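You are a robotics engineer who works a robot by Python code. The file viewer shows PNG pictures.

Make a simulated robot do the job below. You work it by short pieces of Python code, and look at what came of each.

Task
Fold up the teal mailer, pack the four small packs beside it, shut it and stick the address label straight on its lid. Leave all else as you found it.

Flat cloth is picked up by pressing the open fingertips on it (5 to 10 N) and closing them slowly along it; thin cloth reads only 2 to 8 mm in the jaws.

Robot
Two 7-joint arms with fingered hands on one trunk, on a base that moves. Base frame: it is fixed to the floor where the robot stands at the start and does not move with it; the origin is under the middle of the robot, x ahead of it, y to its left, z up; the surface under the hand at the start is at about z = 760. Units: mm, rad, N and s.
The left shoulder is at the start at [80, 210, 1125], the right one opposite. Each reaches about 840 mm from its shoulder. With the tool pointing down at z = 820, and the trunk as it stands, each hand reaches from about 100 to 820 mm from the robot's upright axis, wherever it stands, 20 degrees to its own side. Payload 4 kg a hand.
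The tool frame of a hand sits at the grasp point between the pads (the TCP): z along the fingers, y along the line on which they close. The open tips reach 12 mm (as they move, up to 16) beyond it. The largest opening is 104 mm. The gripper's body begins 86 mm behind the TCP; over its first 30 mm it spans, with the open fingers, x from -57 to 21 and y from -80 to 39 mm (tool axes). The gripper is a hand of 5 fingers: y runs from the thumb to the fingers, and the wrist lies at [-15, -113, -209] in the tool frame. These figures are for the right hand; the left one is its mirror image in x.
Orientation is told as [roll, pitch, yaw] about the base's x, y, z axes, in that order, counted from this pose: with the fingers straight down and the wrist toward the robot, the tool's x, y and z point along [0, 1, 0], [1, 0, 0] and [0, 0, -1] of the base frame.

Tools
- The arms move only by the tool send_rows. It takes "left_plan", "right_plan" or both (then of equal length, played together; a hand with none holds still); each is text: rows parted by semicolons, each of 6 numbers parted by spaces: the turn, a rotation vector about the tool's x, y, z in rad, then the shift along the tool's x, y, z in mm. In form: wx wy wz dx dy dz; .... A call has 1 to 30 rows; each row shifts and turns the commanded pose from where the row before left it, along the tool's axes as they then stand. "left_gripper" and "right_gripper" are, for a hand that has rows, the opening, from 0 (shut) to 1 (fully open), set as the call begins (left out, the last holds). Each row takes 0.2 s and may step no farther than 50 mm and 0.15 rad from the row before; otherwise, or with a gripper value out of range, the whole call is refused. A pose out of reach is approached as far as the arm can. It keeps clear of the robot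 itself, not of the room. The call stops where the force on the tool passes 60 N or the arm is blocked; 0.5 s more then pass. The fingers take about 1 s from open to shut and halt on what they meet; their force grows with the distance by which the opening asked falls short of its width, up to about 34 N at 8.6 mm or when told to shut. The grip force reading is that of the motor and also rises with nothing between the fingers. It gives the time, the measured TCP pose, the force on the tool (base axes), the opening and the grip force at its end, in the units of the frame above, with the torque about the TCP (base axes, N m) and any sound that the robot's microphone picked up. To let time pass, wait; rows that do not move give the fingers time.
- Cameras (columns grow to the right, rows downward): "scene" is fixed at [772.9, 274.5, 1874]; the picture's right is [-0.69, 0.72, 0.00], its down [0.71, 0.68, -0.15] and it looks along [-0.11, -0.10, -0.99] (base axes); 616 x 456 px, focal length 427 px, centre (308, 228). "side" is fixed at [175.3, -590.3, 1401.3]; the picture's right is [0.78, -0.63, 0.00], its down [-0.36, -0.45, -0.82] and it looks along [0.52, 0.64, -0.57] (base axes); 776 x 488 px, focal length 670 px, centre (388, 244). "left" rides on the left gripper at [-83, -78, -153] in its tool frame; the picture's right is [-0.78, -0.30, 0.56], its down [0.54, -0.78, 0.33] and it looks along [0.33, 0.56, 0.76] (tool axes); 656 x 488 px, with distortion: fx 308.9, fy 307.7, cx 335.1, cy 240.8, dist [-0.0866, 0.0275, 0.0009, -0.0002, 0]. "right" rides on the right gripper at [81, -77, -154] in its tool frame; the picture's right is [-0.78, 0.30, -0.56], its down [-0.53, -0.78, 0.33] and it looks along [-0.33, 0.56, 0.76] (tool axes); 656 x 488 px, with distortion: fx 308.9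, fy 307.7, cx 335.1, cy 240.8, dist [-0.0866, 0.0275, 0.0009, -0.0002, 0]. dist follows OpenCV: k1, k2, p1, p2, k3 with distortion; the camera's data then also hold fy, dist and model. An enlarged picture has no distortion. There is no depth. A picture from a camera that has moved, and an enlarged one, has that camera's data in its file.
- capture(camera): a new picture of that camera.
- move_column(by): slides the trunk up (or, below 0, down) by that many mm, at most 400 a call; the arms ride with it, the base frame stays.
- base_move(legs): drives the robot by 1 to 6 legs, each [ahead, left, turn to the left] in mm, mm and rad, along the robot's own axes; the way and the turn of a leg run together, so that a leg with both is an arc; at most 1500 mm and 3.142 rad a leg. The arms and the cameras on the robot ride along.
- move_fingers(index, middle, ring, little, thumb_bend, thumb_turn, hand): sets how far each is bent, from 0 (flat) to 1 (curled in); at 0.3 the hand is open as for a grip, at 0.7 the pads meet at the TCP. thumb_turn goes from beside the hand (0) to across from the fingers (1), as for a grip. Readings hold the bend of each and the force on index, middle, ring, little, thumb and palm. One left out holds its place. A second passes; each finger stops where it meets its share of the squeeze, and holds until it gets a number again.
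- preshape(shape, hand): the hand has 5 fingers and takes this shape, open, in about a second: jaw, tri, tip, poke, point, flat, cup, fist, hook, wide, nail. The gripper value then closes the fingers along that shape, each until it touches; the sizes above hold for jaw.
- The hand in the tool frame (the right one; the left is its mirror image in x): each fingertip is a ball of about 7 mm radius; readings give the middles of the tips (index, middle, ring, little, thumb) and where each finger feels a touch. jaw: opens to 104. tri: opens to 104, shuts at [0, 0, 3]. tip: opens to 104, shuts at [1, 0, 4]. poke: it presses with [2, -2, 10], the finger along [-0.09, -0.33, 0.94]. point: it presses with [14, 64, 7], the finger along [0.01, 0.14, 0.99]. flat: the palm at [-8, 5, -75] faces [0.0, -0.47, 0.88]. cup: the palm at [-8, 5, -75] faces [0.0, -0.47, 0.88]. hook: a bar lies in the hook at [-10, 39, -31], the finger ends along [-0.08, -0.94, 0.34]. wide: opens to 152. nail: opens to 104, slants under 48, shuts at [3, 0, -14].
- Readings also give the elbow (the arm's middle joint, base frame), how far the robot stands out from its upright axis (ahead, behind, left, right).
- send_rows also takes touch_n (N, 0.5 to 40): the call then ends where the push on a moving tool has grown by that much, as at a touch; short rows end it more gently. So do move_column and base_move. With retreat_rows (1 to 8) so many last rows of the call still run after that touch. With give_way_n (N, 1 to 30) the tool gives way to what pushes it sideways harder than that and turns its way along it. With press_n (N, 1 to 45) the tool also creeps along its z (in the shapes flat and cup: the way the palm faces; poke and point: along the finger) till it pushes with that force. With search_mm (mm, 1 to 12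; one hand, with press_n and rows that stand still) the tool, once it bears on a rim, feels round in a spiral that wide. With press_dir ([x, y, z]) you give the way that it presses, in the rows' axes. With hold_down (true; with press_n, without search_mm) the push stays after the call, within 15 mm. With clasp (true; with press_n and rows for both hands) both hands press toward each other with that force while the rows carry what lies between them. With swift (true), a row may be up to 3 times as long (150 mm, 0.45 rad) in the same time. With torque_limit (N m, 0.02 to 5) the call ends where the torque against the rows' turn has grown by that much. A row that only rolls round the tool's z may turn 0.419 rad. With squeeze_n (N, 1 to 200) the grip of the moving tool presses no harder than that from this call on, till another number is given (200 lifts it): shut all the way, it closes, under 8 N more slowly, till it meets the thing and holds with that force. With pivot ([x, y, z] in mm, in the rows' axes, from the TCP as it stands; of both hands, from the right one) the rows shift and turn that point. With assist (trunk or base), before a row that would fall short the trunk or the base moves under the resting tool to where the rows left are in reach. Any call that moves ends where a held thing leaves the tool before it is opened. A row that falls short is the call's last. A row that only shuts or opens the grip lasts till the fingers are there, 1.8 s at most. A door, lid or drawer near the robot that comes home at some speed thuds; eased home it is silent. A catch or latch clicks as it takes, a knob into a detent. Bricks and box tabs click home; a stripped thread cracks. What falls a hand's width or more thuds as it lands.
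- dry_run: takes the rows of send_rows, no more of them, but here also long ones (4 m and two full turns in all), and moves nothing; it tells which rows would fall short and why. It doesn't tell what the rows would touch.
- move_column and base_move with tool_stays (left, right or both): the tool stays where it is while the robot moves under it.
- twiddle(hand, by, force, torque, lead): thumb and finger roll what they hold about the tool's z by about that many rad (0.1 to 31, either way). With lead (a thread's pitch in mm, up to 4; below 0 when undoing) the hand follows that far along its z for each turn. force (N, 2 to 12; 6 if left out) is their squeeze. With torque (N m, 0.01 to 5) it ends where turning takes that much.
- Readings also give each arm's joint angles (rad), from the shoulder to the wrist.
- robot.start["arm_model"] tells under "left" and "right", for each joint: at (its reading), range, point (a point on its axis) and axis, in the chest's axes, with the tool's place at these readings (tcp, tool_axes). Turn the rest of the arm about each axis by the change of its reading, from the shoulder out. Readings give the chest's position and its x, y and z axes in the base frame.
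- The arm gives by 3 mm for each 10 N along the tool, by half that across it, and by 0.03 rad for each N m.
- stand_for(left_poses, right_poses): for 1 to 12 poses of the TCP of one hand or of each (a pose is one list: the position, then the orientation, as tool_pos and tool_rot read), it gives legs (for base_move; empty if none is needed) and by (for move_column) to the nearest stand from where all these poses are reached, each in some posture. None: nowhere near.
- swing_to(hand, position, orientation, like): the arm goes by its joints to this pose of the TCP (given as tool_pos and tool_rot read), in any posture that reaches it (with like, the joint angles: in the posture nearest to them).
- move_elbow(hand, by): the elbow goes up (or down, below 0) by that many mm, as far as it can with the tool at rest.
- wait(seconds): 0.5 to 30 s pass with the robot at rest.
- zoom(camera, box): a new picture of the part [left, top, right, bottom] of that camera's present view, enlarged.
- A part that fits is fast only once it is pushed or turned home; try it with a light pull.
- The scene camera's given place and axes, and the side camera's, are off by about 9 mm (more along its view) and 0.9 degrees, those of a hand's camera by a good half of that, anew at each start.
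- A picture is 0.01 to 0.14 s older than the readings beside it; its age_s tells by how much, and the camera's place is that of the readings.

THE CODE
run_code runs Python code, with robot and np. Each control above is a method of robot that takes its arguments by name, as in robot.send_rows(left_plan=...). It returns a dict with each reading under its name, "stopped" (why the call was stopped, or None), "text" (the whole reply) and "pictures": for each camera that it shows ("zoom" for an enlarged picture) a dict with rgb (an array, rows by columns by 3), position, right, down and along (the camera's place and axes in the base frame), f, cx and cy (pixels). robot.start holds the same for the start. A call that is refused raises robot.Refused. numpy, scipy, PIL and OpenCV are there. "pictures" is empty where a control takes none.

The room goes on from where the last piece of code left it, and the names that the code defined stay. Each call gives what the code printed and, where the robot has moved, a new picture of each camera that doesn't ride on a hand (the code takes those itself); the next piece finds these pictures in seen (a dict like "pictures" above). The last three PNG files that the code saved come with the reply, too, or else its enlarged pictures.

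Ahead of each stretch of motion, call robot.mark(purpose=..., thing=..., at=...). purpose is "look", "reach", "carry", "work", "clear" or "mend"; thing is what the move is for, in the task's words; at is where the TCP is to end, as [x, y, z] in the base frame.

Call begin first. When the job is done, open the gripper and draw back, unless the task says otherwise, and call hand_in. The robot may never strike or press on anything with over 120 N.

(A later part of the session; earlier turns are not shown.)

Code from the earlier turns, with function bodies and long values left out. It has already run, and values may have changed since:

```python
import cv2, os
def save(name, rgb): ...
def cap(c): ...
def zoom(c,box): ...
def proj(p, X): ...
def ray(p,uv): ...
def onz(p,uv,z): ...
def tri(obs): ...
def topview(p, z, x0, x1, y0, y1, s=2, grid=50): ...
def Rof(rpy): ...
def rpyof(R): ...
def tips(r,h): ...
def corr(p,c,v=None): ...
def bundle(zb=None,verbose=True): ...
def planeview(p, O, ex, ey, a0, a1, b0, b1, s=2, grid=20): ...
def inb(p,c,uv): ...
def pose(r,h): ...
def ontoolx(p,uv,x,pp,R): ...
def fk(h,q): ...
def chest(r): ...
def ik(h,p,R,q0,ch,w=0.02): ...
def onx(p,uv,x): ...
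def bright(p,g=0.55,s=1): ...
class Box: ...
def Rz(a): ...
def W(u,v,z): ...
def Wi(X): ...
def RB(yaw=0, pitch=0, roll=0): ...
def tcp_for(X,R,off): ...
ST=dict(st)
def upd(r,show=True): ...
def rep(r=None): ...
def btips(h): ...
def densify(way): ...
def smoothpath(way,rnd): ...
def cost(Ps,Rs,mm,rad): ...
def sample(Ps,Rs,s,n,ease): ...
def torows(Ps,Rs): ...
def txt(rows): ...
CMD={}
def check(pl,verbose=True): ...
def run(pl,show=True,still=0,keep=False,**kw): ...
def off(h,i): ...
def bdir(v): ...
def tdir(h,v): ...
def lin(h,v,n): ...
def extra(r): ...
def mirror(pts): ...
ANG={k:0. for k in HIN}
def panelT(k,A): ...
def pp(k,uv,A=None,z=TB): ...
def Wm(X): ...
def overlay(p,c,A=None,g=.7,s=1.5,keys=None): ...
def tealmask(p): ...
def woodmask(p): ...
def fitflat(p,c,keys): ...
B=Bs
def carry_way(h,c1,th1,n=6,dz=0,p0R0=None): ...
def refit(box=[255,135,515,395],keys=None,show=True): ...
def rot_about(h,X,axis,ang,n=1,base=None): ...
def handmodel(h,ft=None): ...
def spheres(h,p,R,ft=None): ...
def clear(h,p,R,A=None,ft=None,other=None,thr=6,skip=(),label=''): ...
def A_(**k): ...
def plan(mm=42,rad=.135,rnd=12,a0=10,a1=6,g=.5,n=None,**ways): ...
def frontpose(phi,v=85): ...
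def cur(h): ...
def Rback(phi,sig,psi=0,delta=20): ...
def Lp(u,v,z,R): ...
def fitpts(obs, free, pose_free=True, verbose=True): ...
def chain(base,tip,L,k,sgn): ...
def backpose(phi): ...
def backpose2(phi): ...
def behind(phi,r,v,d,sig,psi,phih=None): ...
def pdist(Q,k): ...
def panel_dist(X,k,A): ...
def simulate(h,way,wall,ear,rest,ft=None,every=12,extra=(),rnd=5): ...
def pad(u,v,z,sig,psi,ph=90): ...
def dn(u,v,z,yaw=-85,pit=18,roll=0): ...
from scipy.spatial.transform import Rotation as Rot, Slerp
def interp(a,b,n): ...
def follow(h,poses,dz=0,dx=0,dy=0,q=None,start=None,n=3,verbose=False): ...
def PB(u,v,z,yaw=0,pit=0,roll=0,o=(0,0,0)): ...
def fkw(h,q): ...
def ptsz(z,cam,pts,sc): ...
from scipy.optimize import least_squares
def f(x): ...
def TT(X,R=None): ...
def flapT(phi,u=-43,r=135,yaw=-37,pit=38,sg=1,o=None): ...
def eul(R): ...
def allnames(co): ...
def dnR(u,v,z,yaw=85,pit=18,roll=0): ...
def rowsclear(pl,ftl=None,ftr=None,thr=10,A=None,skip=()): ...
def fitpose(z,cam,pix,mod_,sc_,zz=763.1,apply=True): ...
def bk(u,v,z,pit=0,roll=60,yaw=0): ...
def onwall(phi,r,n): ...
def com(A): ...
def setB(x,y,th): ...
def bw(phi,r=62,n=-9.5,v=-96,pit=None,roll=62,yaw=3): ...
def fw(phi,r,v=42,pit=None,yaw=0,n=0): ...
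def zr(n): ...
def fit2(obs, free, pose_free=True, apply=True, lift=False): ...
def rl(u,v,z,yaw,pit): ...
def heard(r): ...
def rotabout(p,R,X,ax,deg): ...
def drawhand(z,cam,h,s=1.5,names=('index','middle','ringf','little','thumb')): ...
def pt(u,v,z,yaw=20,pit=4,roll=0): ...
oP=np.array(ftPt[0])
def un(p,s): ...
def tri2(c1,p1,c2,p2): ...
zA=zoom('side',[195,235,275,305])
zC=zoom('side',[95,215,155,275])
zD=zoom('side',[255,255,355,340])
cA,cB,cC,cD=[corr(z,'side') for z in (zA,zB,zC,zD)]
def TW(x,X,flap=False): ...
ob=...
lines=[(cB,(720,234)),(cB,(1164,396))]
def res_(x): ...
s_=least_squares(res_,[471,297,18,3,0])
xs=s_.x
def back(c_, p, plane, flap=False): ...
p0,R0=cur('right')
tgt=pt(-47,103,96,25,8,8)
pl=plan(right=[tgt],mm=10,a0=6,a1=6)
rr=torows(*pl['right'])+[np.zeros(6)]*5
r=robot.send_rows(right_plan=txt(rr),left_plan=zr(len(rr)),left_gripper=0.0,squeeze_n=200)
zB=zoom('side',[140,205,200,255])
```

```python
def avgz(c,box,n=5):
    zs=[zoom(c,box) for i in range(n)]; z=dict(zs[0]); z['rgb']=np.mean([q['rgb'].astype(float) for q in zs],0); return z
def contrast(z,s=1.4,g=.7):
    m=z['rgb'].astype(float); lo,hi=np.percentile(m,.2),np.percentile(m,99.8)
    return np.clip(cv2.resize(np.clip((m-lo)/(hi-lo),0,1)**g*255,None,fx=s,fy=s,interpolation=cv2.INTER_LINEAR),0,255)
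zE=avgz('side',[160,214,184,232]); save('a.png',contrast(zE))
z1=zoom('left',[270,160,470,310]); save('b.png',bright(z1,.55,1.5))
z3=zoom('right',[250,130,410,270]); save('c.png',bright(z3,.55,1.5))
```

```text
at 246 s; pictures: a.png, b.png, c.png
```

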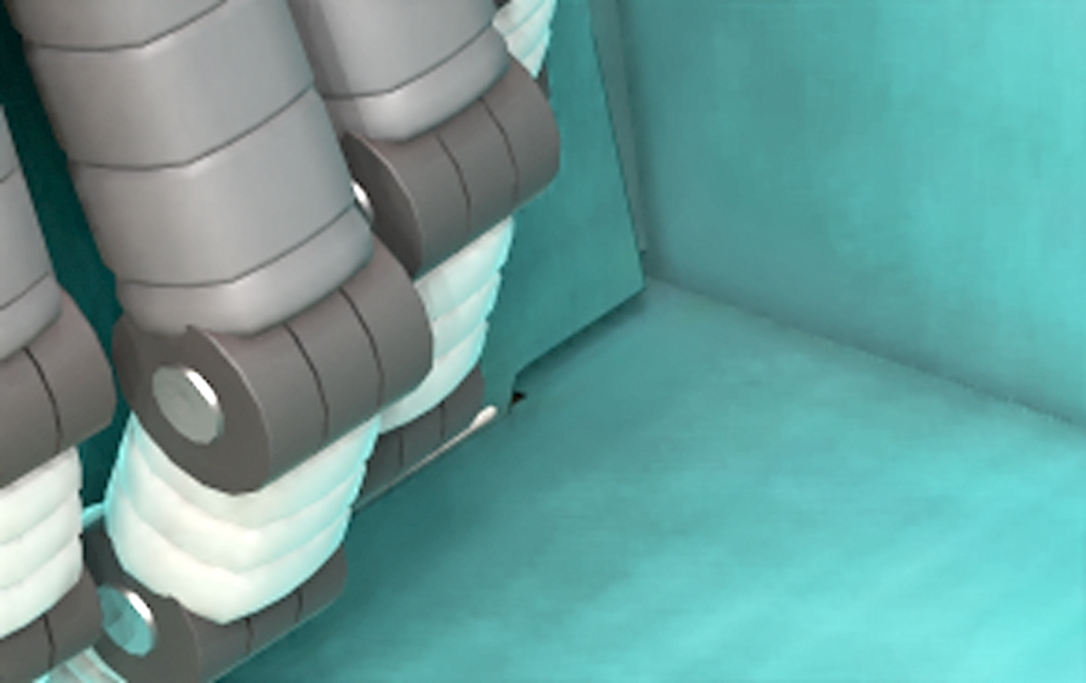

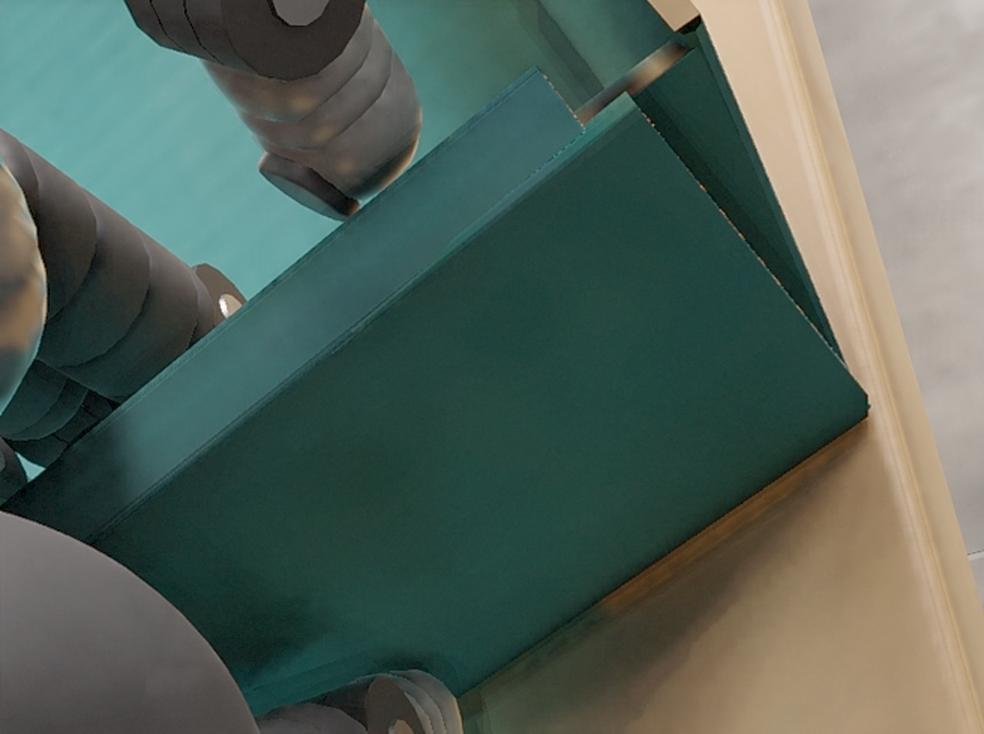

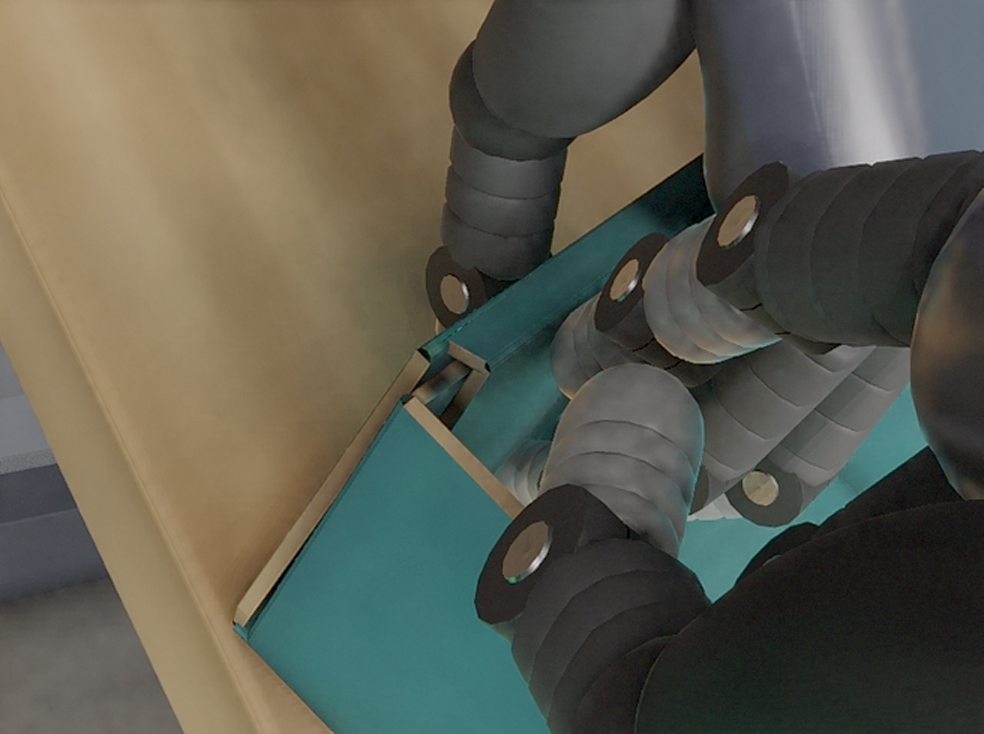

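```python
cl=corr(z1,'left'); cr=corr(z3,'right')
prs={'spine inner':((540,67),(488,368)),'outer top':((627,93),(419,351)),'outer bottom':((869,410),(236,628)),'front top':((699,17),(405,400))}
for k,(a,b) in prs.items():
    X,e=tri([(cl,np.array(un(a,1.5))),(cr,np.array(un(b,1.5)))]); print(k,Wi(X).round(1),e)
p,R=pose(ST,'right'); print('touch',Wi(p+R@np.array(ST['right_touch'][0])).round(1),'tip',btips('right')[0], ST['right_fingertips'][0])
for q in [(540,67),(340,222),(120,403)]: print('ridge',Wi(onz(cl,un(q,1.5),760.45+80)).round(1))
for q in [(869,415),(660,562),(460,696)]: print('foot',Wi(onz(cl,un(q,1.5),760.45+0.8)).round(1))
cB=corr(zB,'side')
print(Wi(onz(cB,un((596,299),1.5),760.45+2.7)).round(1))
```

```text
spine inner [-69.9 101.6  80.6] [array([-6.6, -1.5]), array([-4.2,  0.6])]
outer top [-74.9 108.4  78.9] [array([-1. , -0.2]), array([-0.6,  0.1])]
outer bottom [-73.1 106.5   1.7] [array([-5.3, -1.3]), array([-3.8, -0.1])]
front top [-81.9 104.6  77.5] [array([-7.7, -1.5]), array([-4.8,  0.4])]
touch [-50.4 102.3  75.9] tip [-53.2  94.6  80. ] [12.9, 63.8, -0.8]
ridge [-70.5 101.9  80. ]
ridge [-49.6 102.3  80. ]
ridge [-23.5 103.8  80. ]
foot [-73.4 107.4   0.8]
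foot [-42.9 109.6   0.8]
foot [-11.1 111.2   0.8]
[ 52.2 106.    2.7]
at 246 s; pictures: none, as the robot has not moved
```

```python
p0,R0=pose(ST,'right'); oP=np.array([13.3,64.3,-1.0]); print(eul(R0))
def ptc(u,v,z): return (W(u,v,z)-R0@oP,R0)
way=[ptc(-53.2,94.2,80),ptc(-52.5,94.5,88),ptc(-50.5,99,92),ptc(-49,103.2,90.5)]
for d in (3,7,11,15,19,23,27): way.append(ptc(-49-.2*(d-3),103.2-.26*(d-3),90.5-d))
Ps=np.array([w[0] for w in way]); Rs_=Rot.from_matrix(np.array([w[1] for w in way]))
rr=torows(Ps,[w[1] for w in way]) if True else None
print(np.round(rr,2))
```

```text
[25.  6.  7.]
[[ 0.    0.    0.    0.97  1.55 -7.83]
 [ 0.    0.    0.    3.67  4.08 -3.18]
 [ 0.    0.    0.    2.93  2.96  2.19]
 [ 0.    0.    0.   -0.38 -0.3   2.96]
 [ 0.    0.    0.   -1.09 -1.55  3.76]
 [ 0.    0.    0.   -1.09 -1.55  3.76]
 [ 0.    0.    0.   -1.09 -1.55  3.76]
 [ 0.    0.    0.   -1.09 -1.55  3.76]
 [ 0.    0.    0.   -1.09 -1.55  3.76]
 [ 0.    0.    0.   -1.09 -1.55  3.76]]
at 246 s; pictures: none, as the robot has not moved
```

```python
robot.mark(purpose='work',thing='top of the left inner wall of the teal mailer (press the tabs into their slots)',at=[float(x) for x in ptc(-49,103,84)[0]])
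r=robot.send_rows(right_plan=txt(rr+[np.zeros(6)]*3)); CMD.clear(); upd(r); heard(r)
print(btips('left'),btips('right')[0]); print(ST['left_touch'],ST['left_fingertips'])
zE=avgz('side',[160,214,184,232]); save('a.png',contrast(zE))
z1=zoom('left',[270,160,470,310]); save('b.png',bright(z1,.55,1.2))
z3=zoom('right',[250,130,410,270]); save('c.png',bright(z3,.55,1.2))
```

```text
t 249.4 stopped: None
  * left_mean force [2.35, 1.43, 2.75]
  * left_touch [[-6.2, 6.7, 2.8], [11.3, 5.5, 3.1], [27.3, 3.7, 0.4], None, [0.6, -4.2, 1.2]]
  * right_mean force [-3.06, -0.29, 16.47]
  * right_touch [[13.3, 65.4, 1.3], None, None, None, None]
  * right joints allow a turn about the tool's z of [1.222, -3.142]
  left tcp [432.4 399.2 775.3] box [ -6.1 107.1  14.8] rpy [ -0.3   0.1 -72.7] F(box) [ 2.9 -0.4  2.8] w 8.7 ff [17.7, 6.3, 4.9, 0.3, 28.9, 0.2] 
      q [-0.02  0.19  0.54  1.24  0.53 -1.55 -1.82] elbow [150.3, 368.7, 1016.0]
  right tcp [355.6 331.1 828.5] box [-100.2   66.2   68. ] rpy [ 8.2 -9.2 43.4] F(box) [-1.4  2.9 16.5] w 0.0 ff [16.9, 0.0, 0.1, 0.1, 0.0, 0.1] 
      q [-1.13  0.04  0.19  1.47 -0.03 -0.69  0.23] elbow [102.0, -45.4, 1012.9]
[[-12.1  95.9  11.3]
 [  4.7  96.9  12.3]
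 [ 20.9  97.6  15. ]
 [ 34.6  98.6  26.6]
 [ -5.5 116.2  13.5]] [-46.7 107.3  82.9]
[[-6.2, 6.7, 2.8], [11.3, 5.5, 3.1], [27.3, 3.7, 0.4], None, [0.6, -4.2, 1.2]] [[-5.9, 11.3, 3.6], [10.9, 10.0, 2.5], [27.1, 9.1, -0.3], [40.7, 7.9, -12.0], [0.5, -9.1, 1.4]]
at 249 s; pictures: scene, side, a.png, b.png, c.png
```

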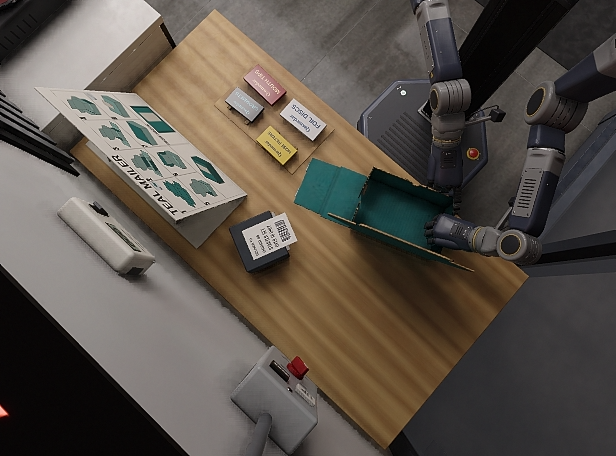

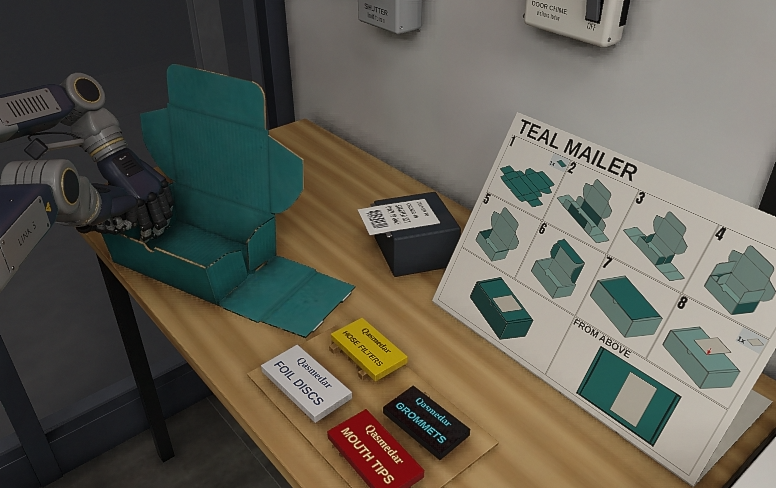

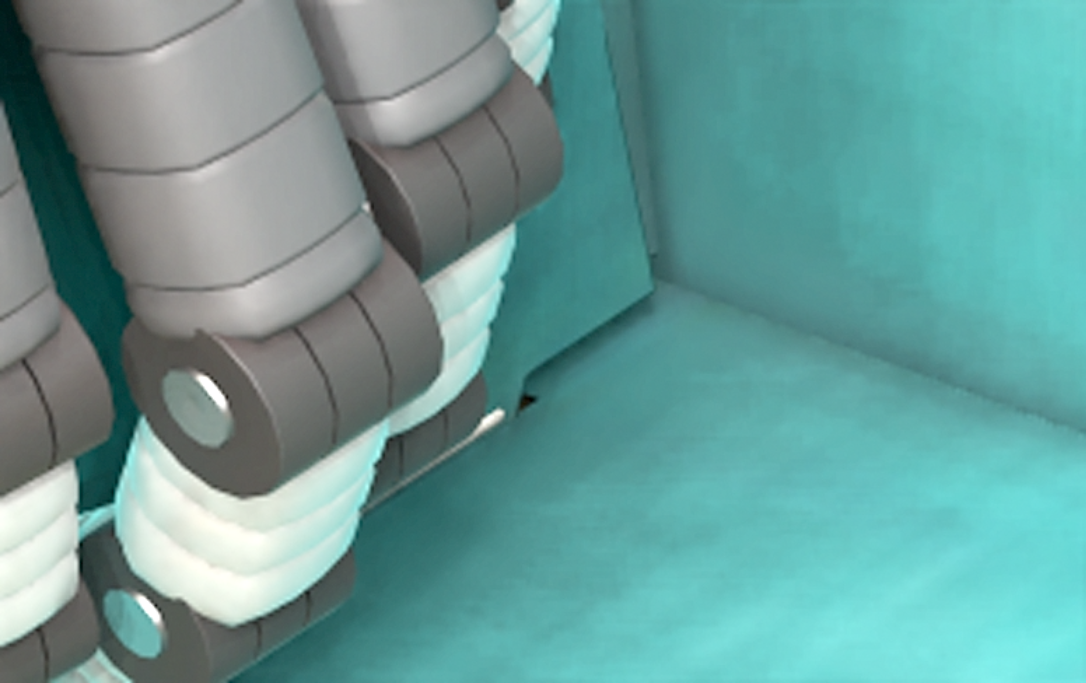

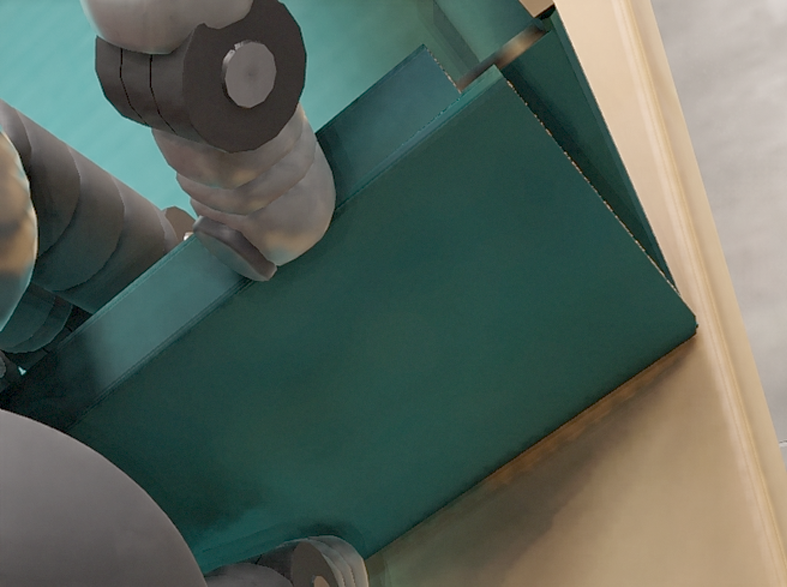

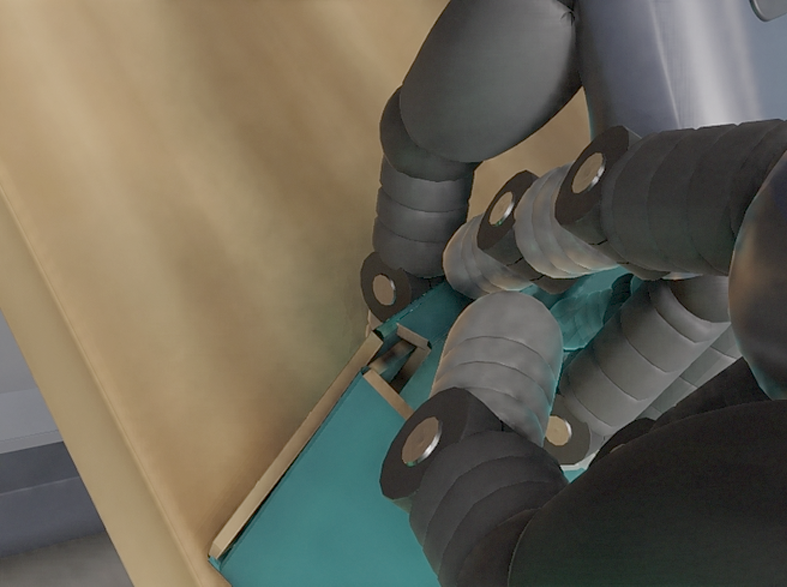

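```python
def inpanel(c_,p,k,A,zz):
    Rk,tk=panelT(k,A)
    o=TW(xs,tk)[0]; M=(TW(xs,tk+Rk.T)-o).T
    a=M.T@(c_['position']-o); d=M.T@ray(c_,un(p,1.5)); t=(zz-a[2])/d[2]; return (a+t*d)[:2]
earF=[(128,298),(368,148),(527,122),(616,392),(603,428),(272,680)]
def rs(x):
    A=dict(ANG); A['front']=x[0]; A['efR']=x[1]
    q=[inpanel(cA,p,'efR',A,0) for p in earF]
    return [q[0][1]-q[5][1], q[2][1]-q[3][1], q[4][0]-q[5][0], 0.3*(q[0][1]+110)]
s_=least_squares(rs,[83,86]); print(s_.x,np.round(rs(s_.x),1))
A=dict(ANG); A['front'],A['efR']=s_.x
for p in earF: print(inpanel(cA,p,'efR',A,0).round(1))
print('wall top',inpanel(cA,(118,298),'front',A,0).round(1))
pc_=corr(zoom('scene',[300,150,400,250]),'scene'); save('a.png',bright(pc_,.6,1.6))
z9=zoom('left',[140,60,300,180]); save('b.png',bright(z9,.5,1.5))
```

```text
[83.21 84.5 ] [-0.1  0.2 -0.  -0. ]
[-147.3 -110. ]
[-144.3 -151.2]
[-131.4 -176.1]
[ -80.3 -176.3]
[ -76.2 -172.4]
[ -76.2 -109.9]
wall top [-148.1 -111.1]
at 249 s; pictures: a.png, b.png
```

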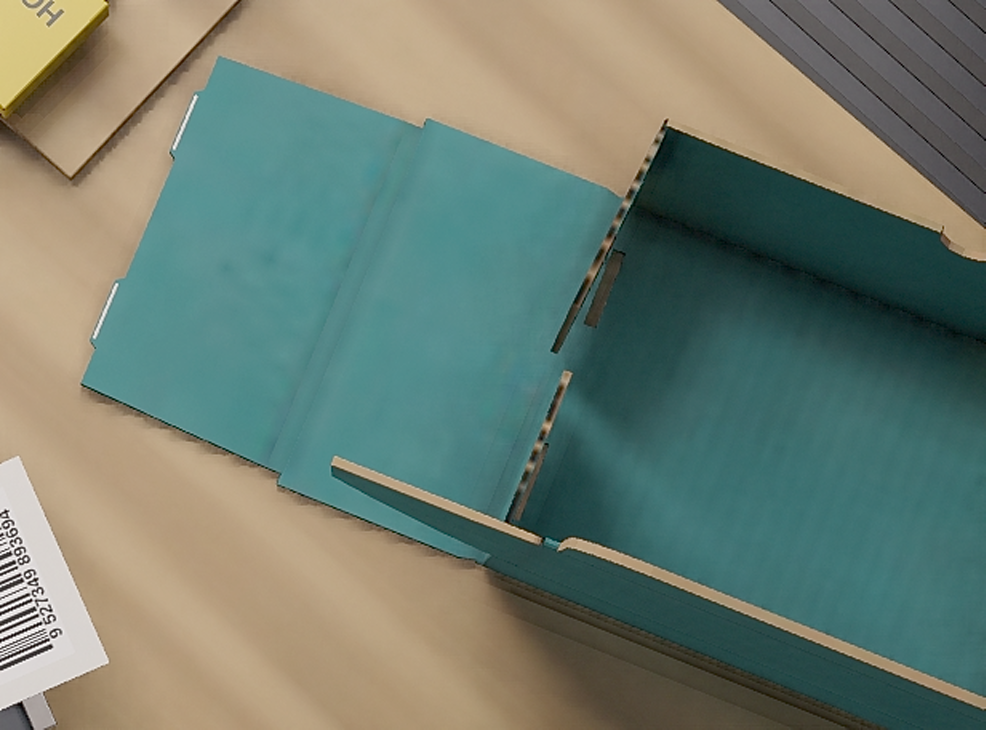

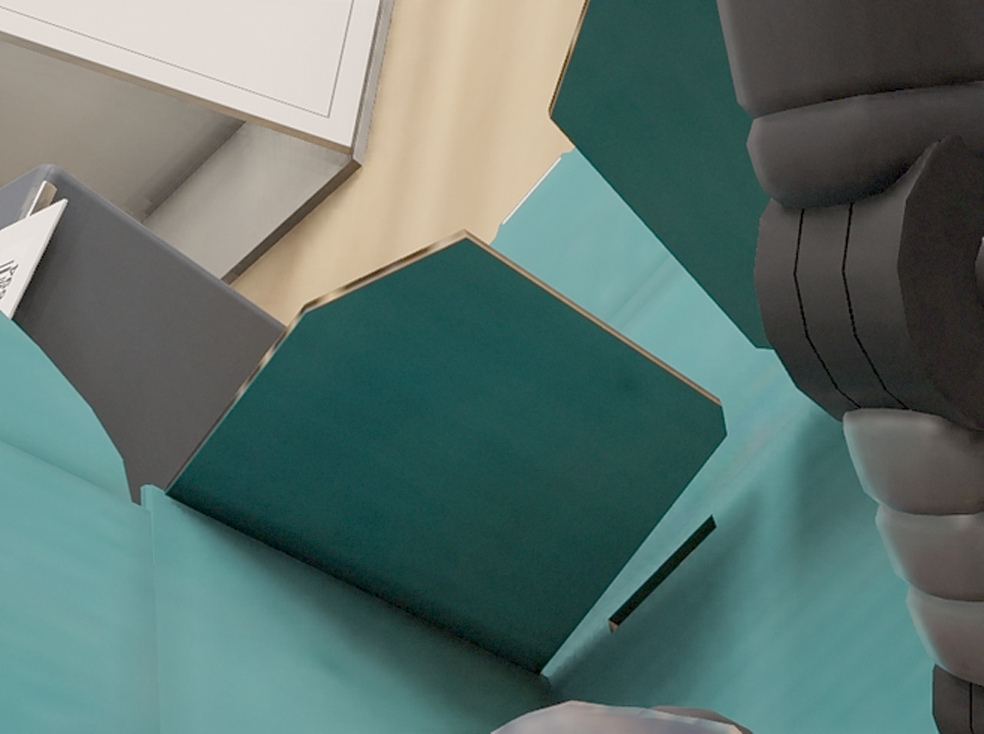

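```python
def boxrows(dl,R):
    return [np.r_[0,0,0,R.T@(Rz(B.th)@np.array(d,float))] for d in dl]
dl=[(2.4,3.1,12),(2.2,2.0,11),(0,-2.2,3.5),(0,-.6,-3)]+[(-.8,-1.35,-4)]*8
robot.mark(purpose='work',thing='top of the left inner wall of the teal mailer (press the tabs into their slots)',at=[float(x) for x in ptc(-49,103,83)[0]])
r=robot.send_rows(right_plan=txt(boxrows(dl,R0)+[np.zeros(6)]*2)); CMD.clear(); upd(r); heard(r)
print(btips('right')[0])
zE=avgz('side',[160,214,184,232]); save('a.png',contrast(zE))
z1=zoom('left',[270,160,470,310]); save('b.png',bright(z1,.55,1.2))
z3=zoom('right',[250,130,410,270]); save('c.png',bright(z3,.55,1.2))
```

```text
t 252.3 stopped: None
  * left_mean force [0.79, 0.77, 3.94]
  * left_touch [[-6.1, 6.4, 2.2], [11.2, 4.8, 2.9], [26.9, 3.5, 0.1], [41.2, 2.7, -13.0], [1.0, -5.4, 0.4]]
  * right_mean force [0.09, -0.79, 6.06]
  * right_touch [None, [-13.6, 23.7, -23.9], None, None, None]
  * right joints allow a turn about the tool's z of [1.396, -3.142]
  left tcp [432.3 400.4 777.2] box [ -5.8 108.3  16.8] rpy [ -0.3   0.  -72.7] F(box) [0.3 1.8 3.6] w 8.8 ff [17.0, 5.8, 4.8, 0.4, 29.1, 0.0] 
      q [-0.03  0.19  0.54  1.24  0.53 -1.55 -1.81] elbow [150.1, 373.4, 1017.1]
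  right tcp [355.1 315.6 811. ] box [-105.5   51.6   50.5] rpy [ 7.4 -6.5 43.2] F(box) [-0.7 -0.5  6.1] w 0.0 ff [0.1, 6.1, 0.0, 0.1, 0.0, 0.1] 
      q [-1.11  0.03  0.19  1.44 -0.02 -0.7   0.21] elbow [102.7, -45.7, 1013.3]
[-56.5  92.1  59.6]
at 252 s; pictures: scene, side, a.png, b.png, c.png
```

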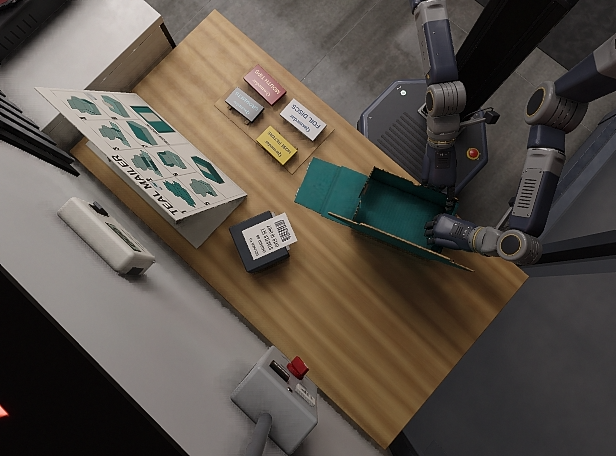

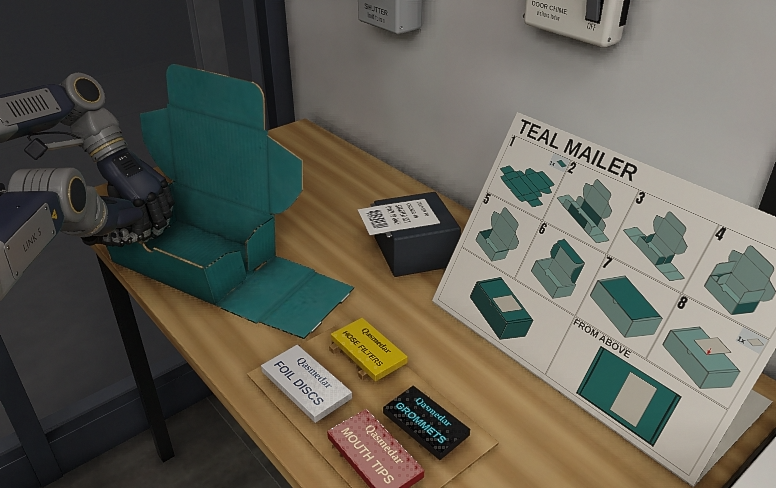

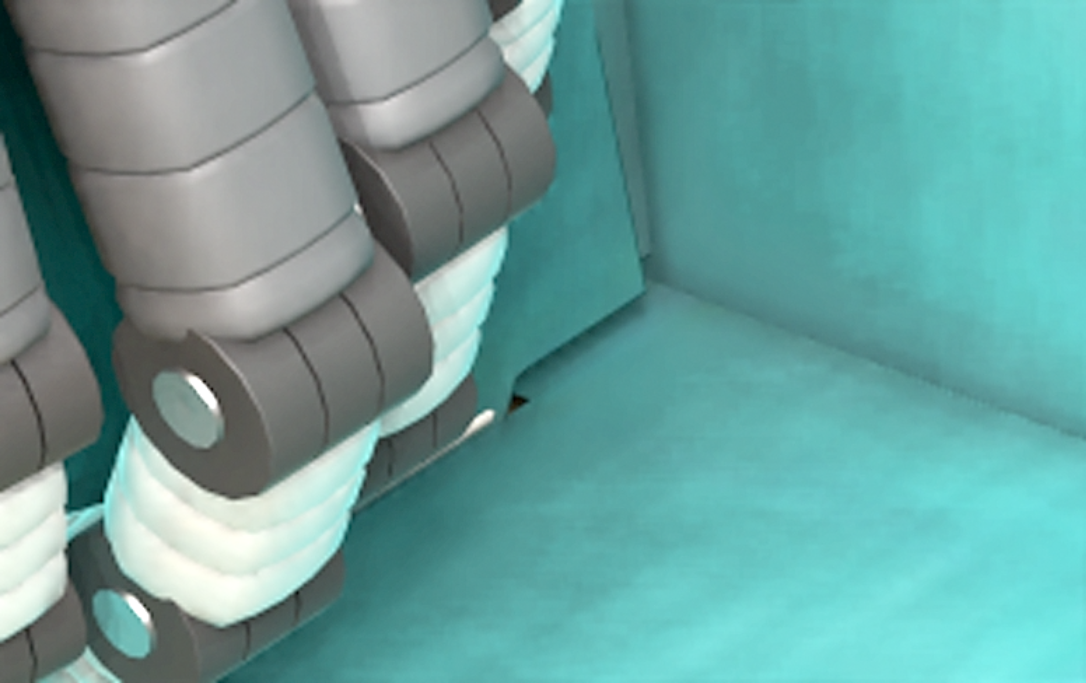

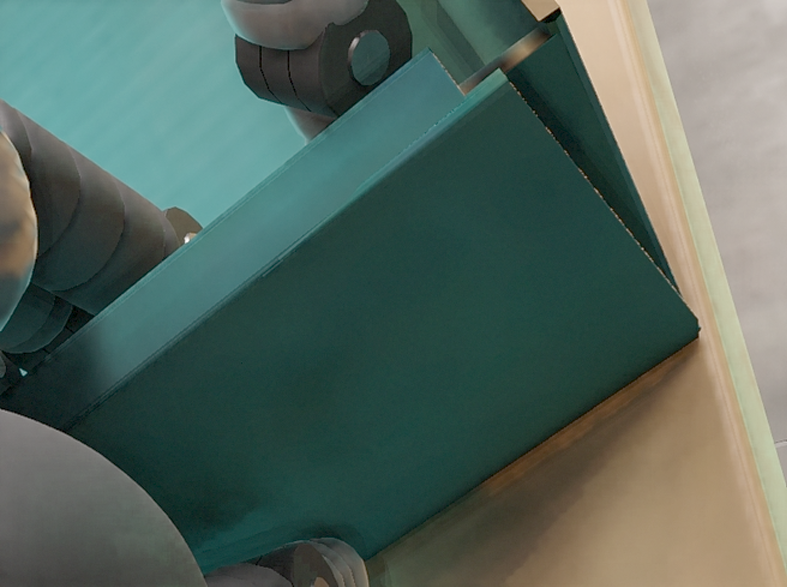

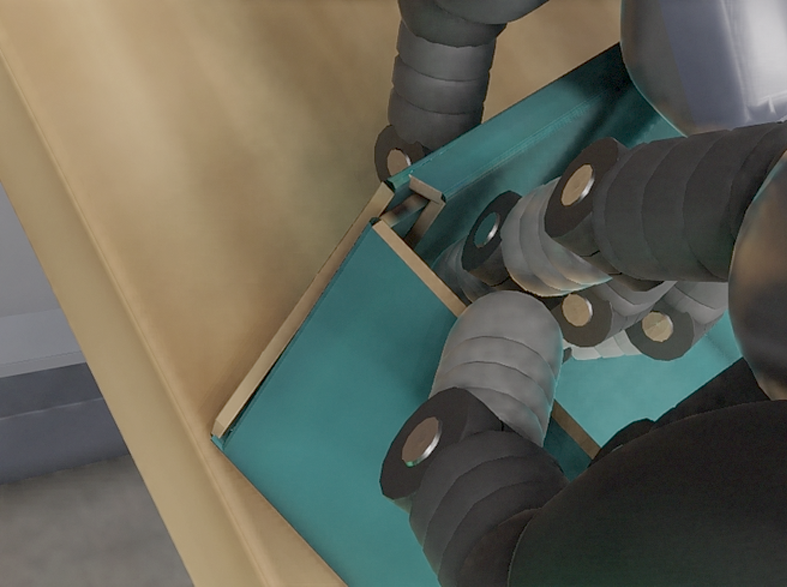

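```python
def tipR(): return Wi(tips(ST,'right'))[0]
def Fbox(h): 
    F=np.array(ST.get(h+'_mean force') or ST[h+'_ft_force'],float); return Rz(B.th).T@F
def rsend(dl,still=2,**kw):
    R=pose(ST,'right')[1]
    r=robot.send_rows(right_plan=txt(boxrows(dl,R)+[np.zeros(6)]*still),**kw); CMD.clear(); upd(r,False); heard(r)
    print('t',r['clock'],r['stopped'],'tip',tipR().round(1),'F',Fbox('right').round(1),'ff',ST['right_finger forces']); return r
robot.mark(purpose='mend',thing='top of the left inner wall of the teal mailer (finger slipped off, set it on again)',at=[float(x) for x in ptc(-49,104,91)[0]])
r=rsend([(1,1,12),(1.5,1,14),(2,2,9),(1.5,7,2.5)],still=0)
z1=zoom('left',[270,160,470,310]); save('b.png',bright(z1,.55,1.5))
z3=zoom('right',[250,130,410,270]); save('c.png',bright(z3,.55,1.5))
```

```text
t 253.6 None tip [-48.7 101.6  92.4] F [-0.2 -0.8  6.1] ff [0.0, 0.0, 0.1, 0.1, 0.1, 0.0]
at 254 s; pictures: scene, side, b.png, c.png
```

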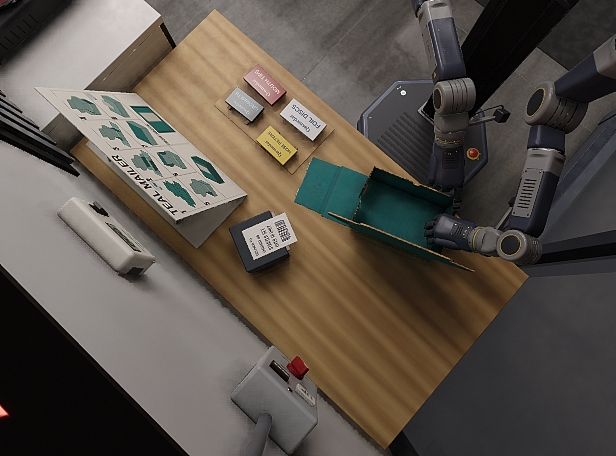

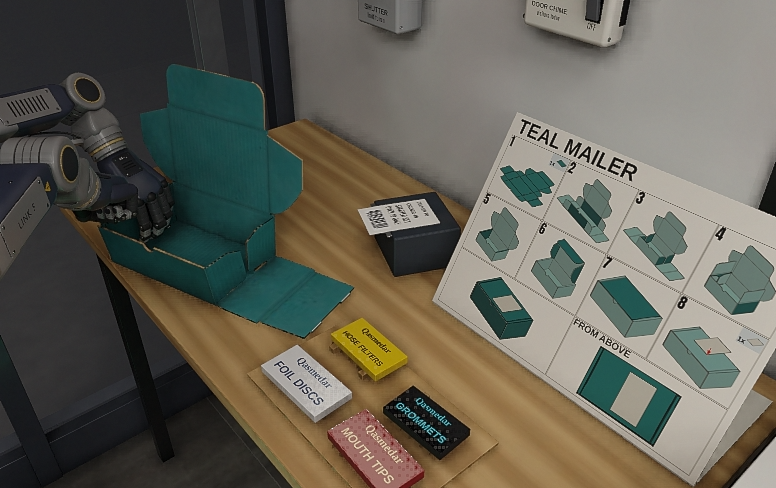

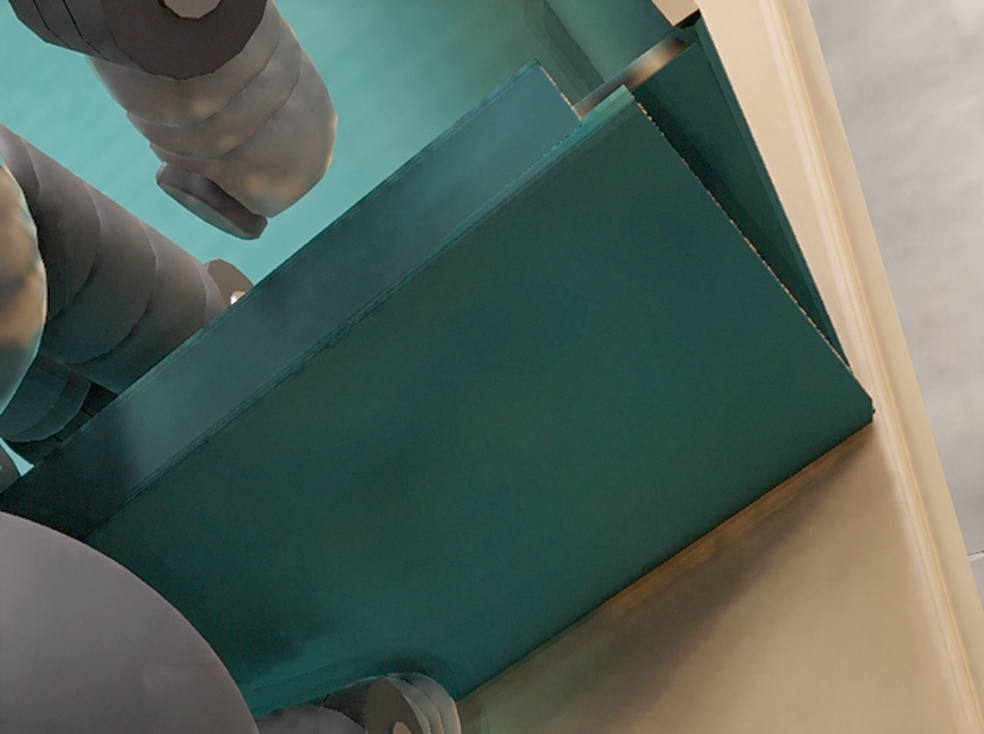

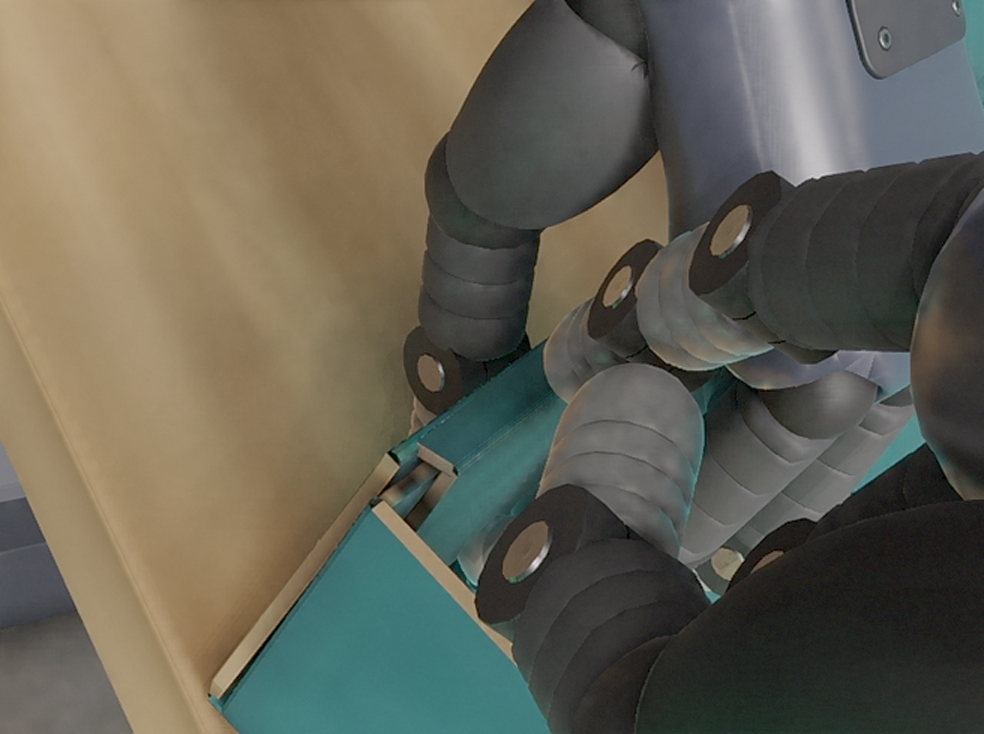

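```python
_upd0=upd
def upd(r,show=True):
    for h in ('left','right'):
        if h+'_mean force' not in r: ST.pop(h+'_mean force',None)
    return _upd0(r,show)
ST.pop('right_mean force',None); ST.pop('left_mean force',None)
cl=corr(z1,'left'); cr=corr(z3,'right')
X,e=tri([(cl,np.array(un((537,62),1.5))),(cr,np.array(un((456,470),1.5)))]); print('ridge corner',Wi(X).round(1),e)
zr_=Wi(X)[2]
for q in [(532,61),(330,224),(115,402)]: print('ridge',Wi(onz(cl,un(q,1.5),760.45+zr_)).round(1))
T=tips(ST,'right')[0]; print('tip',Wi(T).round(1),(proj(cl,T)+.5)*1.5-.5,(proj(cr,T)+.5)*1.5-.5)
im=bright(z1,.55,1.5).copy(); c_=(proj(cl,T)+.5)*1.5-.5; rad=7*cl['f']/np.linalg.norm(T-cl['position'])*1.5
cv2.circle(im,(int(c_[0]),int(c_[1])),int(rad),(255,0,255),1); save('a.png',im)
im=bright(z3,.55,1.5).copy(); c_=(proj(cr,T)+.5)*1.5-.5; rad=7*cr['f']/np.linalg.norm(T-cr['position'])*1.5
cv2.circle(im,(int(c_[0]),int(c_[1])),int(rad),(255,0,255),1); save('b.png',im)
```

```text
ridge corner [-70.6  99.6  82.4] [array([0.4, 0.1]), array([ 0.2, -0. ])]
ridge [-70.2  99.2  82.4]
ridge [-49.2 100.1  82.4]
ridge [-24.  101.7  82.4]
tip [-48.7 101.6  92.4] [261.55 187.76] [578.81 354.76]
at 254 s; pictures: a.png, b.png
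```

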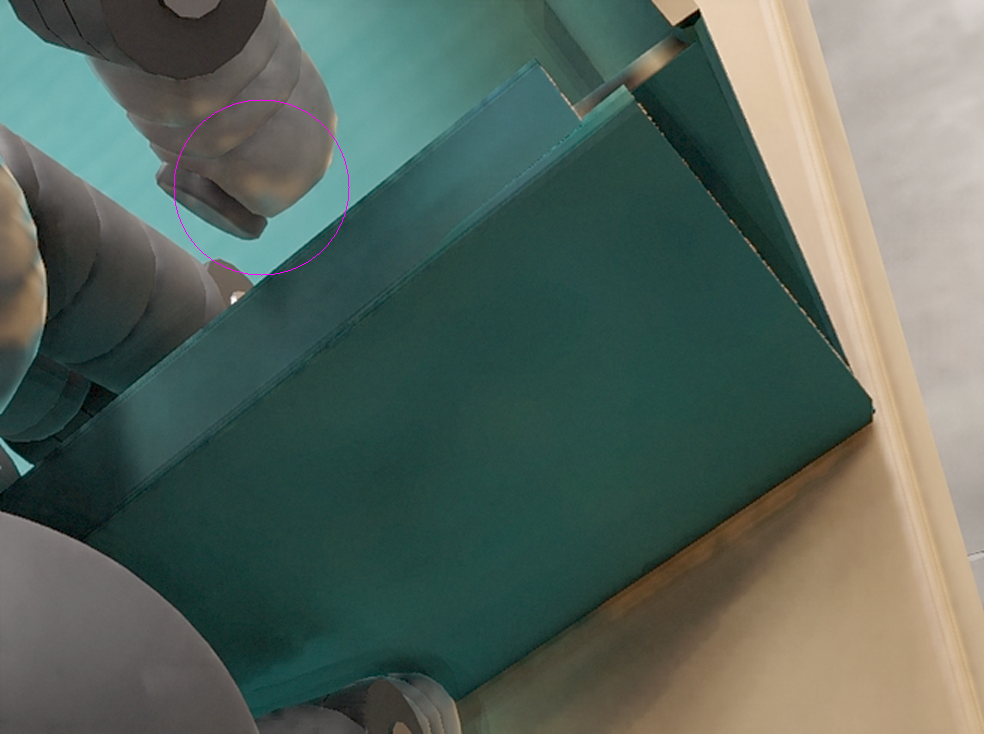

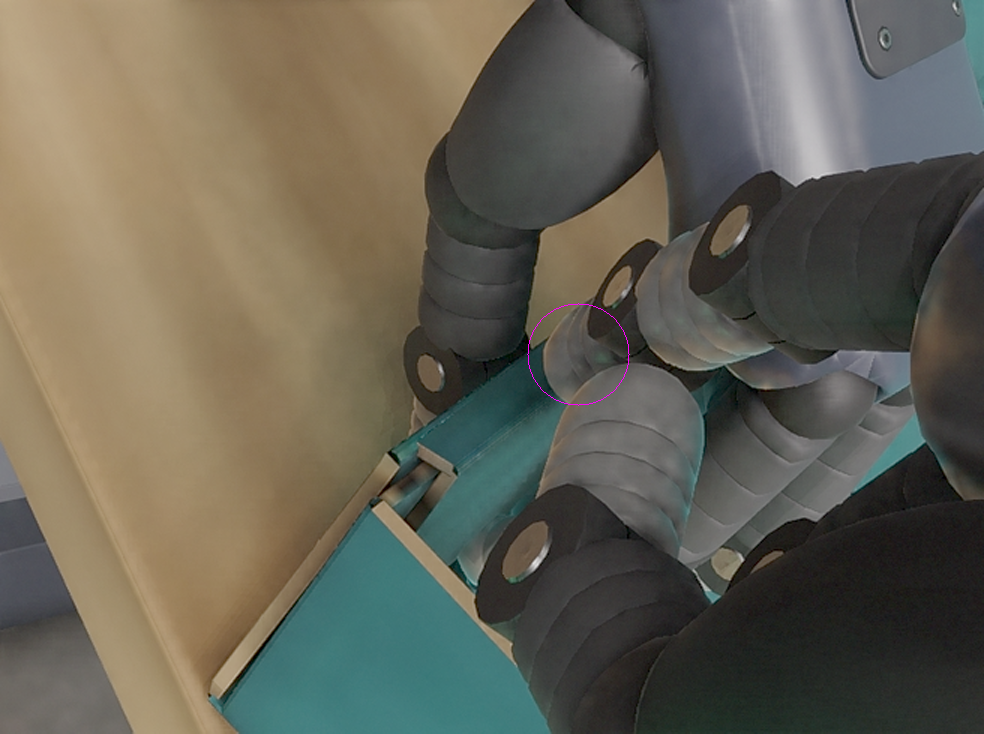

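```python
X,e=tri([(cl,np.array(un((263,146),1.5))),(cr,np.array(un((596,353),1.5)))]); print('ball',Wi(X).round(1),e,(Wi(X)-Wi(T)).round(1))
X,e=tri([(cl,np.array(un((869+4,412),1.5))),(cr,np.array(un((211,697),1.5)))]); print('foot',Wi(X).round(1),e)
X,e=tri([(cl,np.array(un((628,88),1.5))),(cr,np.array(un((391,455),1.5)))]); print('outer top',Wi(X).round(1),e)
```

```text
ball [-50.5 100.1  95.3] [array([-7.6, -1.6]), array([-4.3,  1.3])] [-1.8 -1.5  2.9]
foot [-74.  105.8   5.2] [array([-0.1, -0. ]), array([-0.1, -0. ])]
outer top [-75.5 106.2  80.7] [array([3.8, 0.7]), array([ 2.3, -0.3])]
at 254 s; pictures: none, as the robot has not moved
```

```python
robot.mark(purpose='work',thing='top of the left inner wall of the teal mailer (press the tabs into their slots)',at=[float(x) for x in ptc(-49,104,82)[0]])
r=rsend([(0,2.2,-3),(0,0,-4),(-.3,-.5,-4),(-.6,-1.0,-4)])
for k in range(3):
    F=Fbox('right'); t_=tipR()
    if t_[2]<77 or 'click' in r['text']: break
    dv=-0.33*7+np.clip(0.6*(F[1]-0.04*F[2]),-1.5,1.5)-0.35*np.clip(t_[1]-104,-2,2); du=-0.2*7+np.clip(0.6*F[0],-1.5,1.5)
    r=rsend([(du/2,dv/2,-3.5)]*2)
zE=avgz('side',[160,214,184,232]); save('a.png',contrast(zE))
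z1=zoom('left',[270,160,470,310]); save('b.png',bright(z1,.55,1.2))
z3=zoom('right',[250,130,410,270]); save('c.png',bright(z3,.55,1.2))
```

```text
t 255.2 None tip [-47.1 104.8  83.9] F [-0.9 -0.1  5.8] ff [5.5, 0.0, 0.1, 0.1, 0.0, 0.1]
t 256.5 None tip [-49.4 103.   82.6] F [-0.6  1.1 11.1] ff [11.2, 0.1, 0.0, 0.0, 0.0, 0.1]
t 257.8 None tip [-49.3 103.8  83. ] F [-0.1  2.5 17.3] ff [17.3, 0.0, 0.0, 0.0, 0.0, 0.0]
t 259.1 None tip [-49.9 104.1  82.5] F [-0.2  2.9 22.9] ff [22.8, 0.0, 0.0, 0.1, 0.1, 0.0]
at 259 s; pictures: scene, side, a.png, b.png, c.png
```

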